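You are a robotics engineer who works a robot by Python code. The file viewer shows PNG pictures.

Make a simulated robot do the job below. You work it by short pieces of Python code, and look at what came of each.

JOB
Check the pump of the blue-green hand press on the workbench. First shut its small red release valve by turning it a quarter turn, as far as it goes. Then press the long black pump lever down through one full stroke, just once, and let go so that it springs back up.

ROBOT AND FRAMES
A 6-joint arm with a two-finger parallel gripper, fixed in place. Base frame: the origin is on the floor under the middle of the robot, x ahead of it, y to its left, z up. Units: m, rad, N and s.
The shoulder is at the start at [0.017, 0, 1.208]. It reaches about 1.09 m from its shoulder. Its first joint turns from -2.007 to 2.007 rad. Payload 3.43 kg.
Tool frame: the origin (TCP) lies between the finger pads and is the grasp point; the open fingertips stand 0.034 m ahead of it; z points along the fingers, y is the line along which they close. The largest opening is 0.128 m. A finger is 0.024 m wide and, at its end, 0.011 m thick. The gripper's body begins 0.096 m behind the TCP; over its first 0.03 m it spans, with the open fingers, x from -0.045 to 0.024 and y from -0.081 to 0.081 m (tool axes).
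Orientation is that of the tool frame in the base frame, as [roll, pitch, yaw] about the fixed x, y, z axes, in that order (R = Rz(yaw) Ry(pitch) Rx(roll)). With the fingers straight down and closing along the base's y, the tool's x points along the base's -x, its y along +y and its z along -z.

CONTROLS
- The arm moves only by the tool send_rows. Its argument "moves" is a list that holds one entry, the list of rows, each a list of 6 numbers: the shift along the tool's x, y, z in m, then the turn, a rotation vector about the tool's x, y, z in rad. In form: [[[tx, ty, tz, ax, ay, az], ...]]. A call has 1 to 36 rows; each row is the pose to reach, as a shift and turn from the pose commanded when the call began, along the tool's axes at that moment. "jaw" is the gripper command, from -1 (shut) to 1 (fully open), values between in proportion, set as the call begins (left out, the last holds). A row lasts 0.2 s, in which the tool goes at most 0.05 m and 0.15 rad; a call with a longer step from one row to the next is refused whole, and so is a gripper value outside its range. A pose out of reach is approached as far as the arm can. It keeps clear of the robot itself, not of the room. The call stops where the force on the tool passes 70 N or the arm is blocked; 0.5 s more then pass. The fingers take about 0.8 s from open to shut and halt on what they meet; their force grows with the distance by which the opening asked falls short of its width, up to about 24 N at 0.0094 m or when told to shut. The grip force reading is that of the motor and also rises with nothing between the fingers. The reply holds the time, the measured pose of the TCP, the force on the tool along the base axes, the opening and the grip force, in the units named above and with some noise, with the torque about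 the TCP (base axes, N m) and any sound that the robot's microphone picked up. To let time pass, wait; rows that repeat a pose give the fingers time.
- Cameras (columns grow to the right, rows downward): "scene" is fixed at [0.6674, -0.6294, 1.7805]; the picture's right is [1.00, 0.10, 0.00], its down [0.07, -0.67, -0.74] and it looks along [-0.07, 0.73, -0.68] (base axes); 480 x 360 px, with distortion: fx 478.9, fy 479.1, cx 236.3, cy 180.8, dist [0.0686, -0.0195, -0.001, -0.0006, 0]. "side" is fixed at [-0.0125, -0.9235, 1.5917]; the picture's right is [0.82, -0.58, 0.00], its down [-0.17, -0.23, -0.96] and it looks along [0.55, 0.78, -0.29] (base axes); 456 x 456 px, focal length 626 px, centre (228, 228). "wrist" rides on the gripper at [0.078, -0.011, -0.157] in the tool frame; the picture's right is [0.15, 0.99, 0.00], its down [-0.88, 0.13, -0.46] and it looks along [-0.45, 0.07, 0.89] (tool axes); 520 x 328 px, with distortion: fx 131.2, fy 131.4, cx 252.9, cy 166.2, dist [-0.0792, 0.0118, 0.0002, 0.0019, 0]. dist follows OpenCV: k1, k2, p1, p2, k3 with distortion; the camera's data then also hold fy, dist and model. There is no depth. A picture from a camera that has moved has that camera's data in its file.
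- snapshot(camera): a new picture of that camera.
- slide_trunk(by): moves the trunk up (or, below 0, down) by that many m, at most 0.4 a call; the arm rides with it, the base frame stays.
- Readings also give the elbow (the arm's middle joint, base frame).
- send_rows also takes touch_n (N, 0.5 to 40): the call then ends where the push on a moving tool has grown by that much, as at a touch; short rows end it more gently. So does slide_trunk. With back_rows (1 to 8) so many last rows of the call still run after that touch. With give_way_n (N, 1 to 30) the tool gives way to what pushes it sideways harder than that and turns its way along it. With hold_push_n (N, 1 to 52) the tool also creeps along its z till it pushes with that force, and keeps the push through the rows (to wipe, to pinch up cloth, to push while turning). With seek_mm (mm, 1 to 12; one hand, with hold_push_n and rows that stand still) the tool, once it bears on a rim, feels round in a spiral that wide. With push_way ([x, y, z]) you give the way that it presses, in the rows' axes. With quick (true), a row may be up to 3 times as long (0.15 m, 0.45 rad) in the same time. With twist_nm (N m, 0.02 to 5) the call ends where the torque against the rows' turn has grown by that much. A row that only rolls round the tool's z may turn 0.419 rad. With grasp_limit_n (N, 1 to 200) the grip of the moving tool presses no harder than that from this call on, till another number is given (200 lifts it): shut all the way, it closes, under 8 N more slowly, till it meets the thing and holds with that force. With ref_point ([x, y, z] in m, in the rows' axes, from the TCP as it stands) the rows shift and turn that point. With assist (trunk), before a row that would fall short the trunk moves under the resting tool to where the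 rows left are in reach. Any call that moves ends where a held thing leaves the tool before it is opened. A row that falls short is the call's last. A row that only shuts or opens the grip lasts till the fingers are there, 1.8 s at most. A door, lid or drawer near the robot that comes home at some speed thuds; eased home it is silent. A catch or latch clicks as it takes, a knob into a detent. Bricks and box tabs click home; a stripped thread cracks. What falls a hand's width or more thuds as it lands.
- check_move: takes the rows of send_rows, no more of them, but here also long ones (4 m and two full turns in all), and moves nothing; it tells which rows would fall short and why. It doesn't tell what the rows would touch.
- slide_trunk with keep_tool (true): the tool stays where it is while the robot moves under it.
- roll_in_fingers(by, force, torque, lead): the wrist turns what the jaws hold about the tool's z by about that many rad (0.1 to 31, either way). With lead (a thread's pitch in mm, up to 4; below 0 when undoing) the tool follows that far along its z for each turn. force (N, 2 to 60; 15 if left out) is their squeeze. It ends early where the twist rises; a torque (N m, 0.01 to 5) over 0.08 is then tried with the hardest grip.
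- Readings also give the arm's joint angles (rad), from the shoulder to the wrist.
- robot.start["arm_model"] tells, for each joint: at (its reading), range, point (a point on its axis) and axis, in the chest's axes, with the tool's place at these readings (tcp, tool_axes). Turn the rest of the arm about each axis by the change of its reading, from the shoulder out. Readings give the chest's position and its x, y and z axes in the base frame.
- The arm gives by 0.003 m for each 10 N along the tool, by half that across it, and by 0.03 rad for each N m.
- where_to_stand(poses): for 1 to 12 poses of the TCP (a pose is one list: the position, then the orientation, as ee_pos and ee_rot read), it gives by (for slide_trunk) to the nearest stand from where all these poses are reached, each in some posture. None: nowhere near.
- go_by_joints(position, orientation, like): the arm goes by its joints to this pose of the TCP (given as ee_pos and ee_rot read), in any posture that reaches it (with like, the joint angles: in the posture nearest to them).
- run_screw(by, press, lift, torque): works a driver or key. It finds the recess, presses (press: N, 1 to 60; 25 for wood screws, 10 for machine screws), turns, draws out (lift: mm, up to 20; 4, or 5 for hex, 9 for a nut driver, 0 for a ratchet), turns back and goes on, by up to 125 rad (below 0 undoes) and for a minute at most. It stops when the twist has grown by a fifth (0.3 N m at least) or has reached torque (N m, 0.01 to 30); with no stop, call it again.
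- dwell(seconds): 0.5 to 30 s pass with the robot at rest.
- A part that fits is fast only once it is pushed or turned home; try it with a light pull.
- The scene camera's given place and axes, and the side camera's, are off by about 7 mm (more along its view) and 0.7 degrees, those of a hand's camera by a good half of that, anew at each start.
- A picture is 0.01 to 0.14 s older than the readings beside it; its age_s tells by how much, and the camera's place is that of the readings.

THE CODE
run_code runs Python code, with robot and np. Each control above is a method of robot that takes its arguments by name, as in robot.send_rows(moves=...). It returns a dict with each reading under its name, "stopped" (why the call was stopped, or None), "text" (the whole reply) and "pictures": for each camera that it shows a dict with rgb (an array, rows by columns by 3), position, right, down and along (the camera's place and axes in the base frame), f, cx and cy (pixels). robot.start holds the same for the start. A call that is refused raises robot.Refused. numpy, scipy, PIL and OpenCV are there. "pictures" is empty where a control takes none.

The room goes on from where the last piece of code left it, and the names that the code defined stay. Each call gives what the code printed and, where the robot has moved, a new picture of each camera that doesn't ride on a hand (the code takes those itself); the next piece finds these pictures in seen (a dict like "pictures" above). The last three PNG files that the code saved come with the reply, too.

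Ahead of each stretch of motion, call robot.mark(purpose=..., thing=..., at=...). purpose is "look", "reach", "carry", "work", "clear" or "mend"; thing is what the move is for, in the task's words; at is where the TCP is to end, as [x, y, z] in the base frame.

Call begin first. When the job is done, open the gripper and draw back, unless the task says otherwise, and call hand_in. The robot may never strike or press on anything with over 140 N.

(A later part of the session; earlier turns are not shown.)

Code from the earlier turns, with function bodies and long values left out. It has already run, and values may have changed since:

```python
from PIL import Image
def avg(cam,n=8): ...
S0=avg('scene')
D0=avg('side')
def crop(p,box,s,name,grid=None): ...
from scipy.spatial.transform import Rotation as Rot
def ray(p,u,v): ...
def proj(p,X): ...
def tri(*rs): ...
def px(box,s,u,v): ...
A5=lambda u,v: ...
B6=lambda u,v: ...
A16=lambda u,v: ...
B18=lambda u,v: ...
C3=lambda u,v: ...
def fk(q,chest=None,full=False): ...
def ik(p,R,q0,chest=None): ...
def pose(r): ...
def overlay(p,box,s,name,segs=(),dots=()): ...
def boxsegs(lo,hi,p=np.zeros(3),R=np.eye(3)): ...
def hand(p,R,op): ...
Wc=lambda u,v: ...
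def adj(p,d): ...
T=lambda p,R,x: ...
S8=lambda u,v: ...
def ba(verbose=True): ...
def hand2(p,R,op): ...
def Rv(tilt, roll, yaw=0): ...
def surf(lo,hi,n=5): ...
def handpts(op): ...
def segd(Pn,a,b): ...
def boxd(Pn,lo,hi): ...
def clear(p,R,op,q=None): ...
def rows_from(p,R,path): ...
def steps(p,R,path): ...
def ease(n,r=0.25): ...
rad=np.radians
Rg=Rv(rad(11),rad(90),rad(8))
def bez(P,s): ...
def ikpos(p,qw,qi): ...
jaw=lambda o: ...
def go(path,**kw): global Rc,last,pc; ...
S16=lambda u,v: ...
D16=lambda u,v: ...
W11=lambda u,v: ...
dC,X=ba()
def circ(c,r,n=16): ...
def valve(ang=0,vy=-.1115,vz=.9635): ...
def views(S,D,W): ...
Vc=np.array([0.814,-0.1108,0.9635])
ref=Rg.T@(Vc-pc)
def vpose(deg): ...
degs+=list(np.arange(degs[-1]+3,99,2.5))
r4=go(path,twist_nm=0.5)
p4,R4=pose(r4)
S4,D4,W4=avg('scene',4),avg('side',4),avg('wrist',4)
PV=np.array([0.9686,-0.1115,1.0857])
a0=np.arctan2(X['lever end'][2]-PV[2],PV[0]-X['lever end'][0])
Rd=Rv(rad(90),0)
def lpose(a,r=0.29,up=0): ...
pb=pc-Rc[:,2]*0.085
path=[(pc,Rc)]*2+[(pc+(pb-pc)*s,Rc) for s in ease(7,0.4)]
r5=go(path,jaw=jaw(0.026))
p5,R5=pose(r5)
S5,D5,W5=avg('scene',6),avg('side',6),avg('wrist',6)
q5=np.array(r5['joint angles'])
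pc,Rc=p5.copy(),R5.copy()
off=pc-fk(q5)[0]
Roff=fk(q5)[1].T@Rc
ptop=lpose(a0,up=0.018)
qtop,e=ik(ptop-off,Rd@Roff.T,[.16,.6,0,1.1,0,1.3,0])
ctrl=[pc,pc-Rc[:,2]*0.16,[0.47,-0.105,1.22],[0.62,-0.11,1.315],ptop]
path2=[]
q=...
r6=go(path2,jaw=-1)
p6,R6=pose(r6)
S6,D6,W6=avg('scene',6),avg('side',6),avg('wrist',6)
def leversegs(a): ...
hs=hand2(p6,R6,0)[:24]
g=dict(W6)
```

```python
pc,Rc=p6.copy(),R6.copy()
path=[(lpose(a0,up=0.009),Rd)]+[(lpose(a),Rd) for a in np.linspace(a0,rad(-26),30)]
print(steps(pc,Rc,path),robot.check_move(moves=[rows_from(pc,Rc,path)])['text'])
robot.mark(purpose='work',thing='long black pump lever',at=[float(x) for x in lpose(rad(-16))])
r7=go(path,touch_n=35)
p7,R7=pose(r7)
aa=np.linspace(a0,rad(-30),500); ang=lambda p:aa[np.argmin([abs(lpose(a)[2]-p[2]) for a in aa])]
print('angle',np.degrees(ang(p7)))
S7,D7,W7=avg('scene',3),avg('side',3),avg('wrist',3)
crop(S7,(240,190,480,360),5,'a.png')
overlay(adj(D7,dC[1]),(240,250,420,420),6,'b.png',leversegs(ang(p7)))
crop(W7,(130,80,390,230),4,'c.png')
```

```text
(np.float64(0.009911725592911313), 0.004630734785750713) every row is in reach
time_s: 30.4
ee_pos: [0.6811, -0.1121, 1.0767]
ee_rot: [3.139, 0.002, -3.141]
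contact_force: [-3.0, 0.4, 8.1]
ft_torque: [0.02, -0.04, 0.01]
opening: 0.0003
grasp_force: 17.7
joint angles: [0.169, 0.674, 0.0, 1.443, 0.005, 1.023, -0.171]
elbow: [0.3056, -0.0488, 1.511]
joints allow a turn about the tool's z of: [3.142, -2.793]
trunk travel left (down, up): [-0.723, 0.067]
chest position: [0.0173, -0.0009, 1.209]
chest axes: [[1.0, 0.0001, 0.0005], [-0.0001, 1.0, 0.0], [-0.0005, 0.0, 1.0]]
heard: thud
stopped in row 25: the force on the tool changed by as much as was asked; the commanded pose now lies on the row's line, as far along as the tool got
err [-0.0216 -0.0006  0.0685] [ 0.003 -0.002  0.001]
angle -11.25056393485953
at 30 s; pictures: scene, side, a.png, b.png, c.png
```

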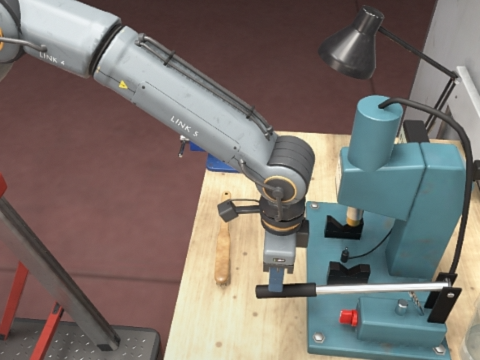

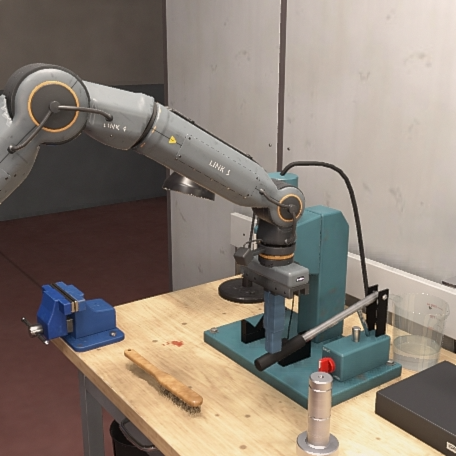

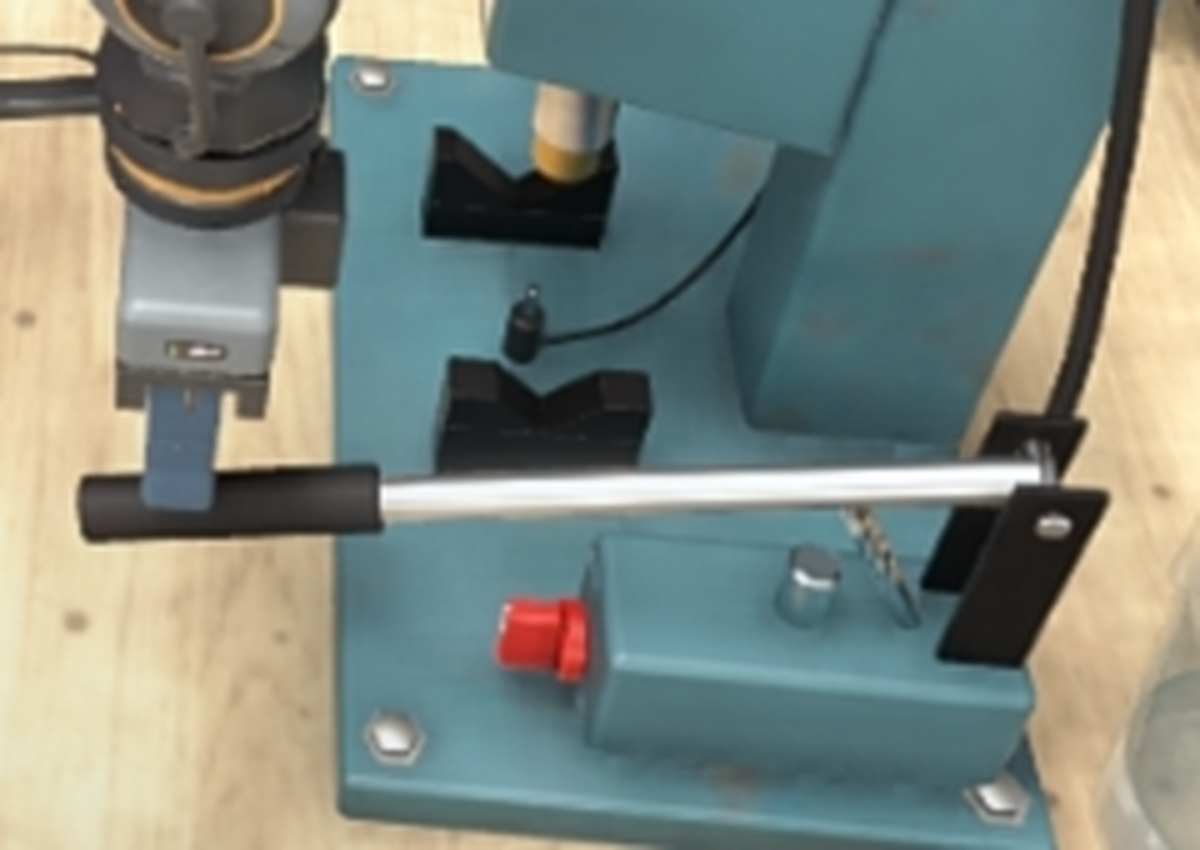

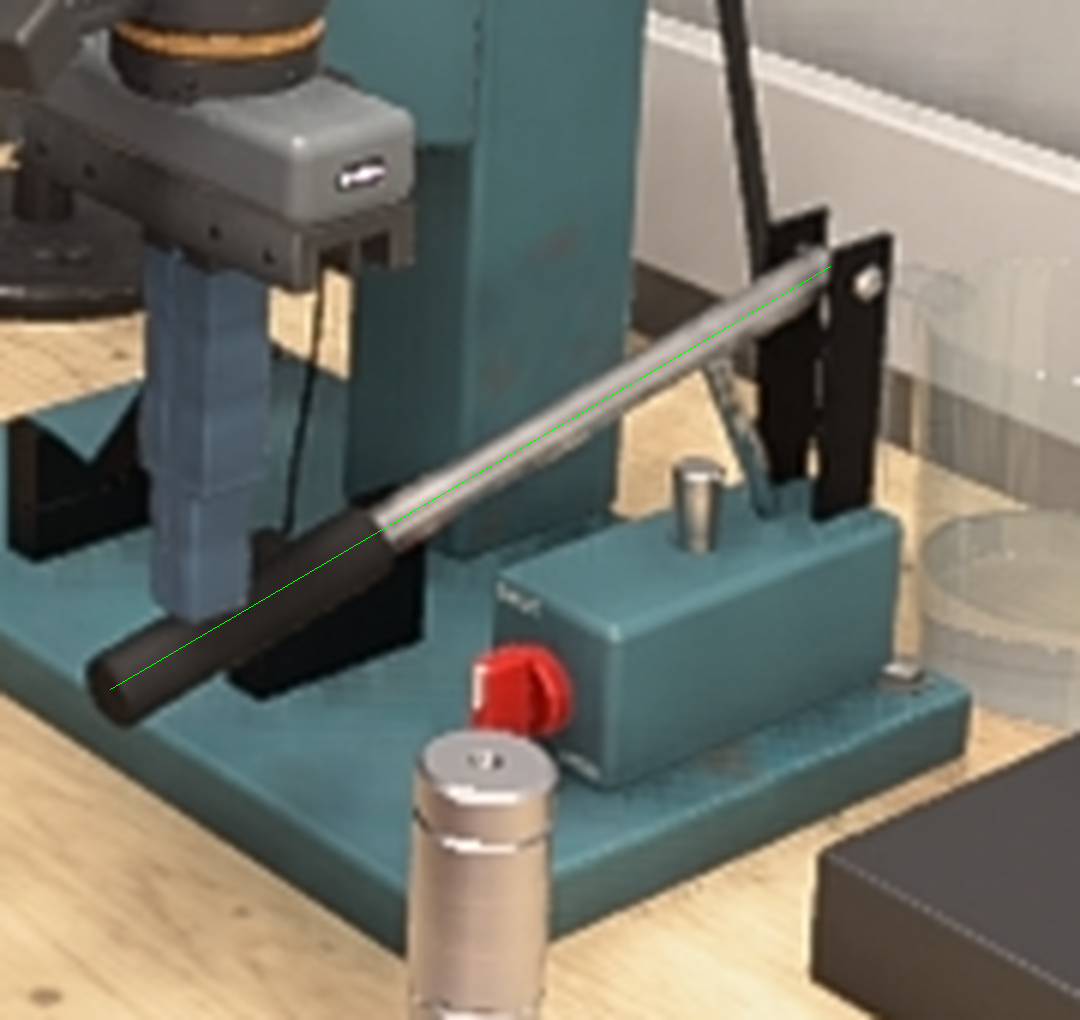

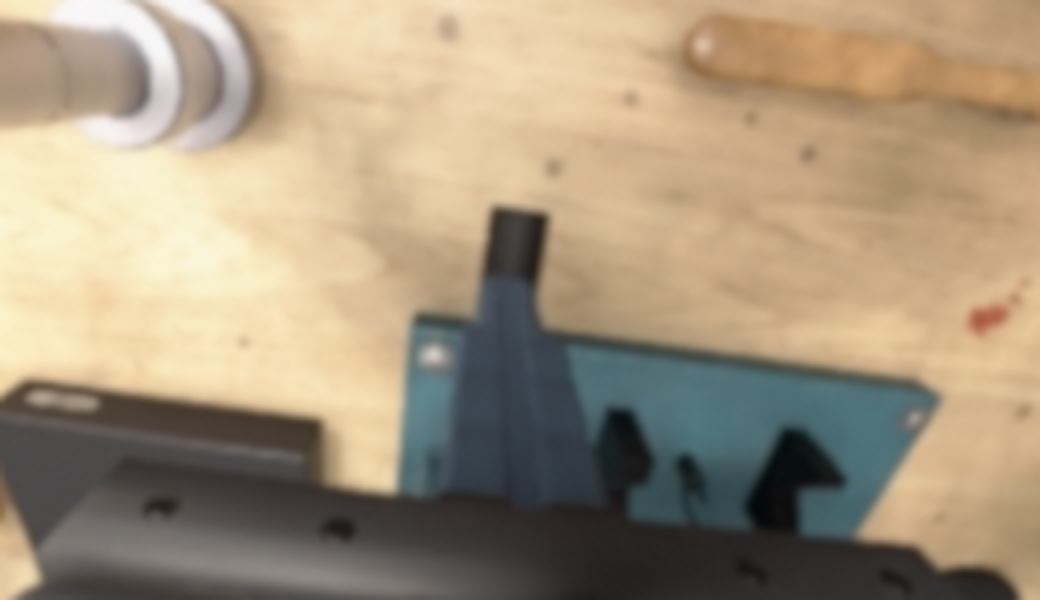

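```python
a7=ang(p7)
pup=lpose(a0,up=0.035)-[0.006,0,0]
path=[(bez([pc,lpose((a7+a0)/2)-[0.004,0,0],pup],s),Rd) for s in ease(9,0.3)]
print(steps(pc,Rc,path))
pend=np.array([0.56,-0.10,1.36])
robot.mark(purpose='clear',thing='long black pump lever',at=[float(x) for x in pend])
r8=go(path)
path=[(bez([pc,pc+[-0.02,0,0.06],pend],s),Rd) for s in ease(7,0.35)]
print(steps(pc,Rc,path))
r9=go(path,jaw=1)
S9,D9=avg('scene',6),avg('side',6)
overlay(adj(S9,dC[0]),(240,190,480,360),5,'a.png',leversegs(a0))
overlay(adj(D9,dC[1]),(240,250,420,420),6,'b.png',leversegs(a0))
df=np.hstack([np.pad(np.abs(S9['rgb'].astype(int)-S0['rgb']),((0,96),(0,0),(0,0))),np.abs(D9['rgb'].astype(int)-D0['rgb'])])
Image.fromarray(np.clip(df*3,0,255).astype(np.uint8)).save('c.png')
```

```text
(np.float64(0.02740706701267563), 0.0033280867552742815)
time_s: 32.6
ee_pos: [0.6872, -0.1119, 1.2466]
ee_rot: [3.139, 0.0, 3.141]
contact_force: [0.2, -0.3, -0.8]
ft_torque: [0.01, 0.0, 0.02]
opening: 0.0003
grasp_force: 18.3
joint angles: [0.166, 0.567, 0.0, 1.201, 0.003, 1.375, -0.166]
elbow: [0.2738, -0.0437, 1.5381]
joints allow a turn about the tool's z of: [3.142, -2.793]
trunk travel left (down, up): [-0.723, 0.067]
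chest position: [0.0176, -0.0009, 1.2091]
chest axes: [[1.0, 0.0001, 0.0], [-0.0001, 1.0, 0.0], [0.0, 0.0, 1.0]]
err [-0.0005 -0.0004 -0.004 ] [ 0.003 -0.    -0.001]
(np.float64(0.03661580727294866), 0.0)
time_s: 34.4
ee_pos: [0.558, -0.101, 1.3569]
ee_rot: [3.141, 0.0, 3.141]
contact_force: [0.2, -0.9, -0.2]
ft_torque: [-0.01, -0.01, 0.01]
opening: 0.1275
grasp_force: 0.1
joint angles: [0.185, 0.213, 0.0, 1.464, 0.002, 1.464, -0.183]
elbow: [0.1432, -0.0234, 1.6113]
joints allow a turn about the tool's z of: [3.142, -2.793]
trunk travel left (down, up): [-0.723, 0.067]
chest position: [0.0178, -0.0009, 1.209]
chest axes: [[1.0, 0.0, -0.0001], [0.0, 1.0, 0.0], [0.0001, 0.0, 1.0]]
err [-0.002  -0.001  -0.0031] [ 0.001 -0.    -0.001]
at 34 s; pictures: scene, side, a.png, b.png, c.png
```

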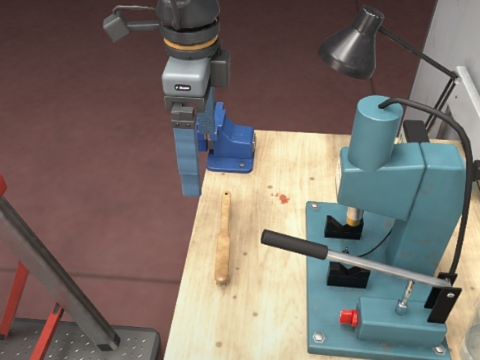

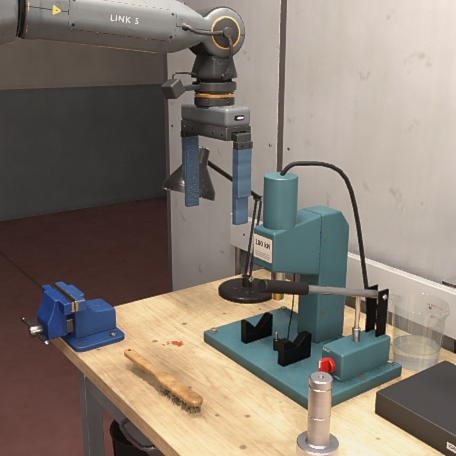

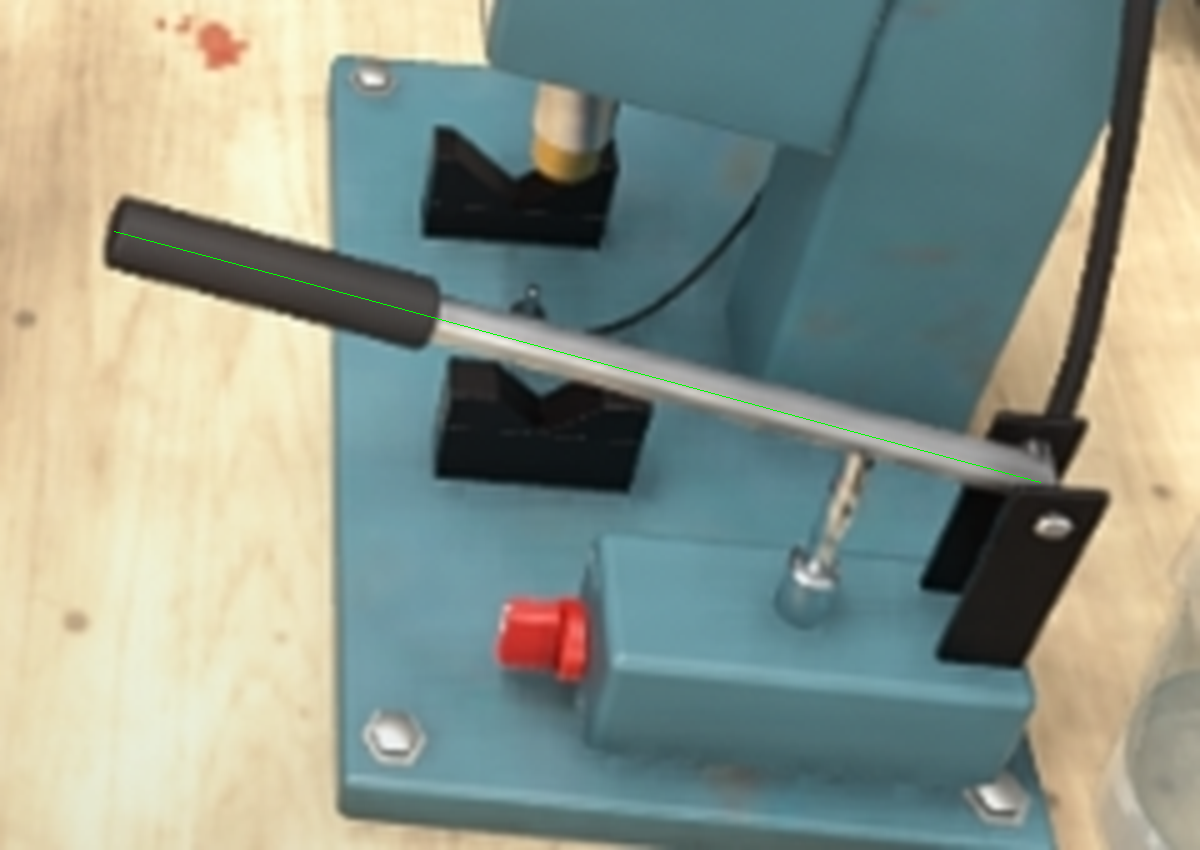

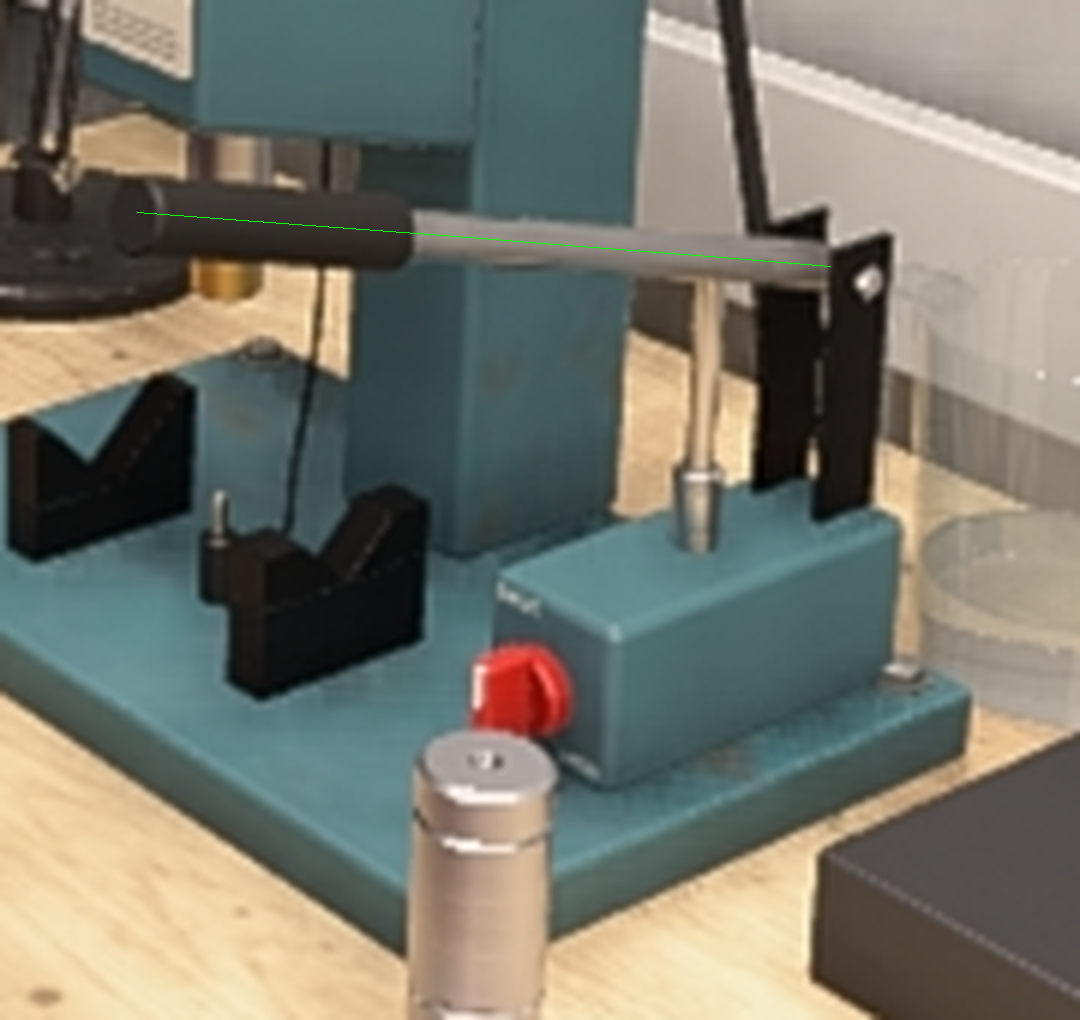

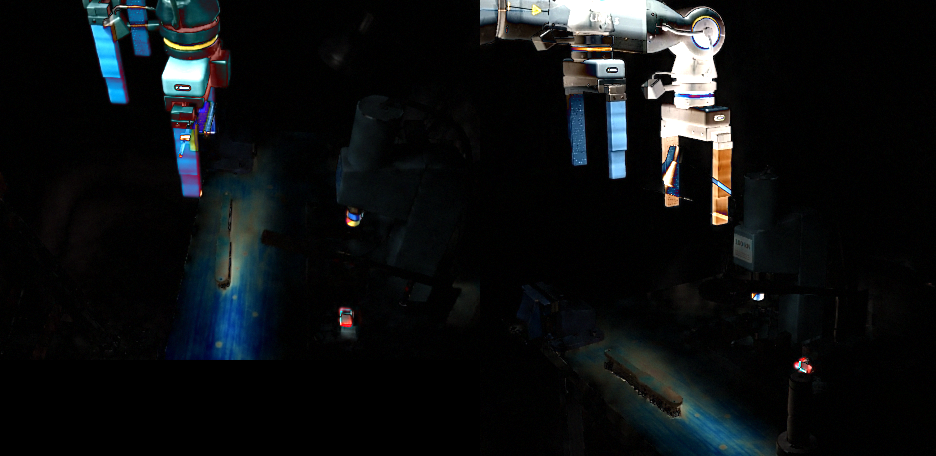

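Request:
hand_in()

```text
Handed in.
```

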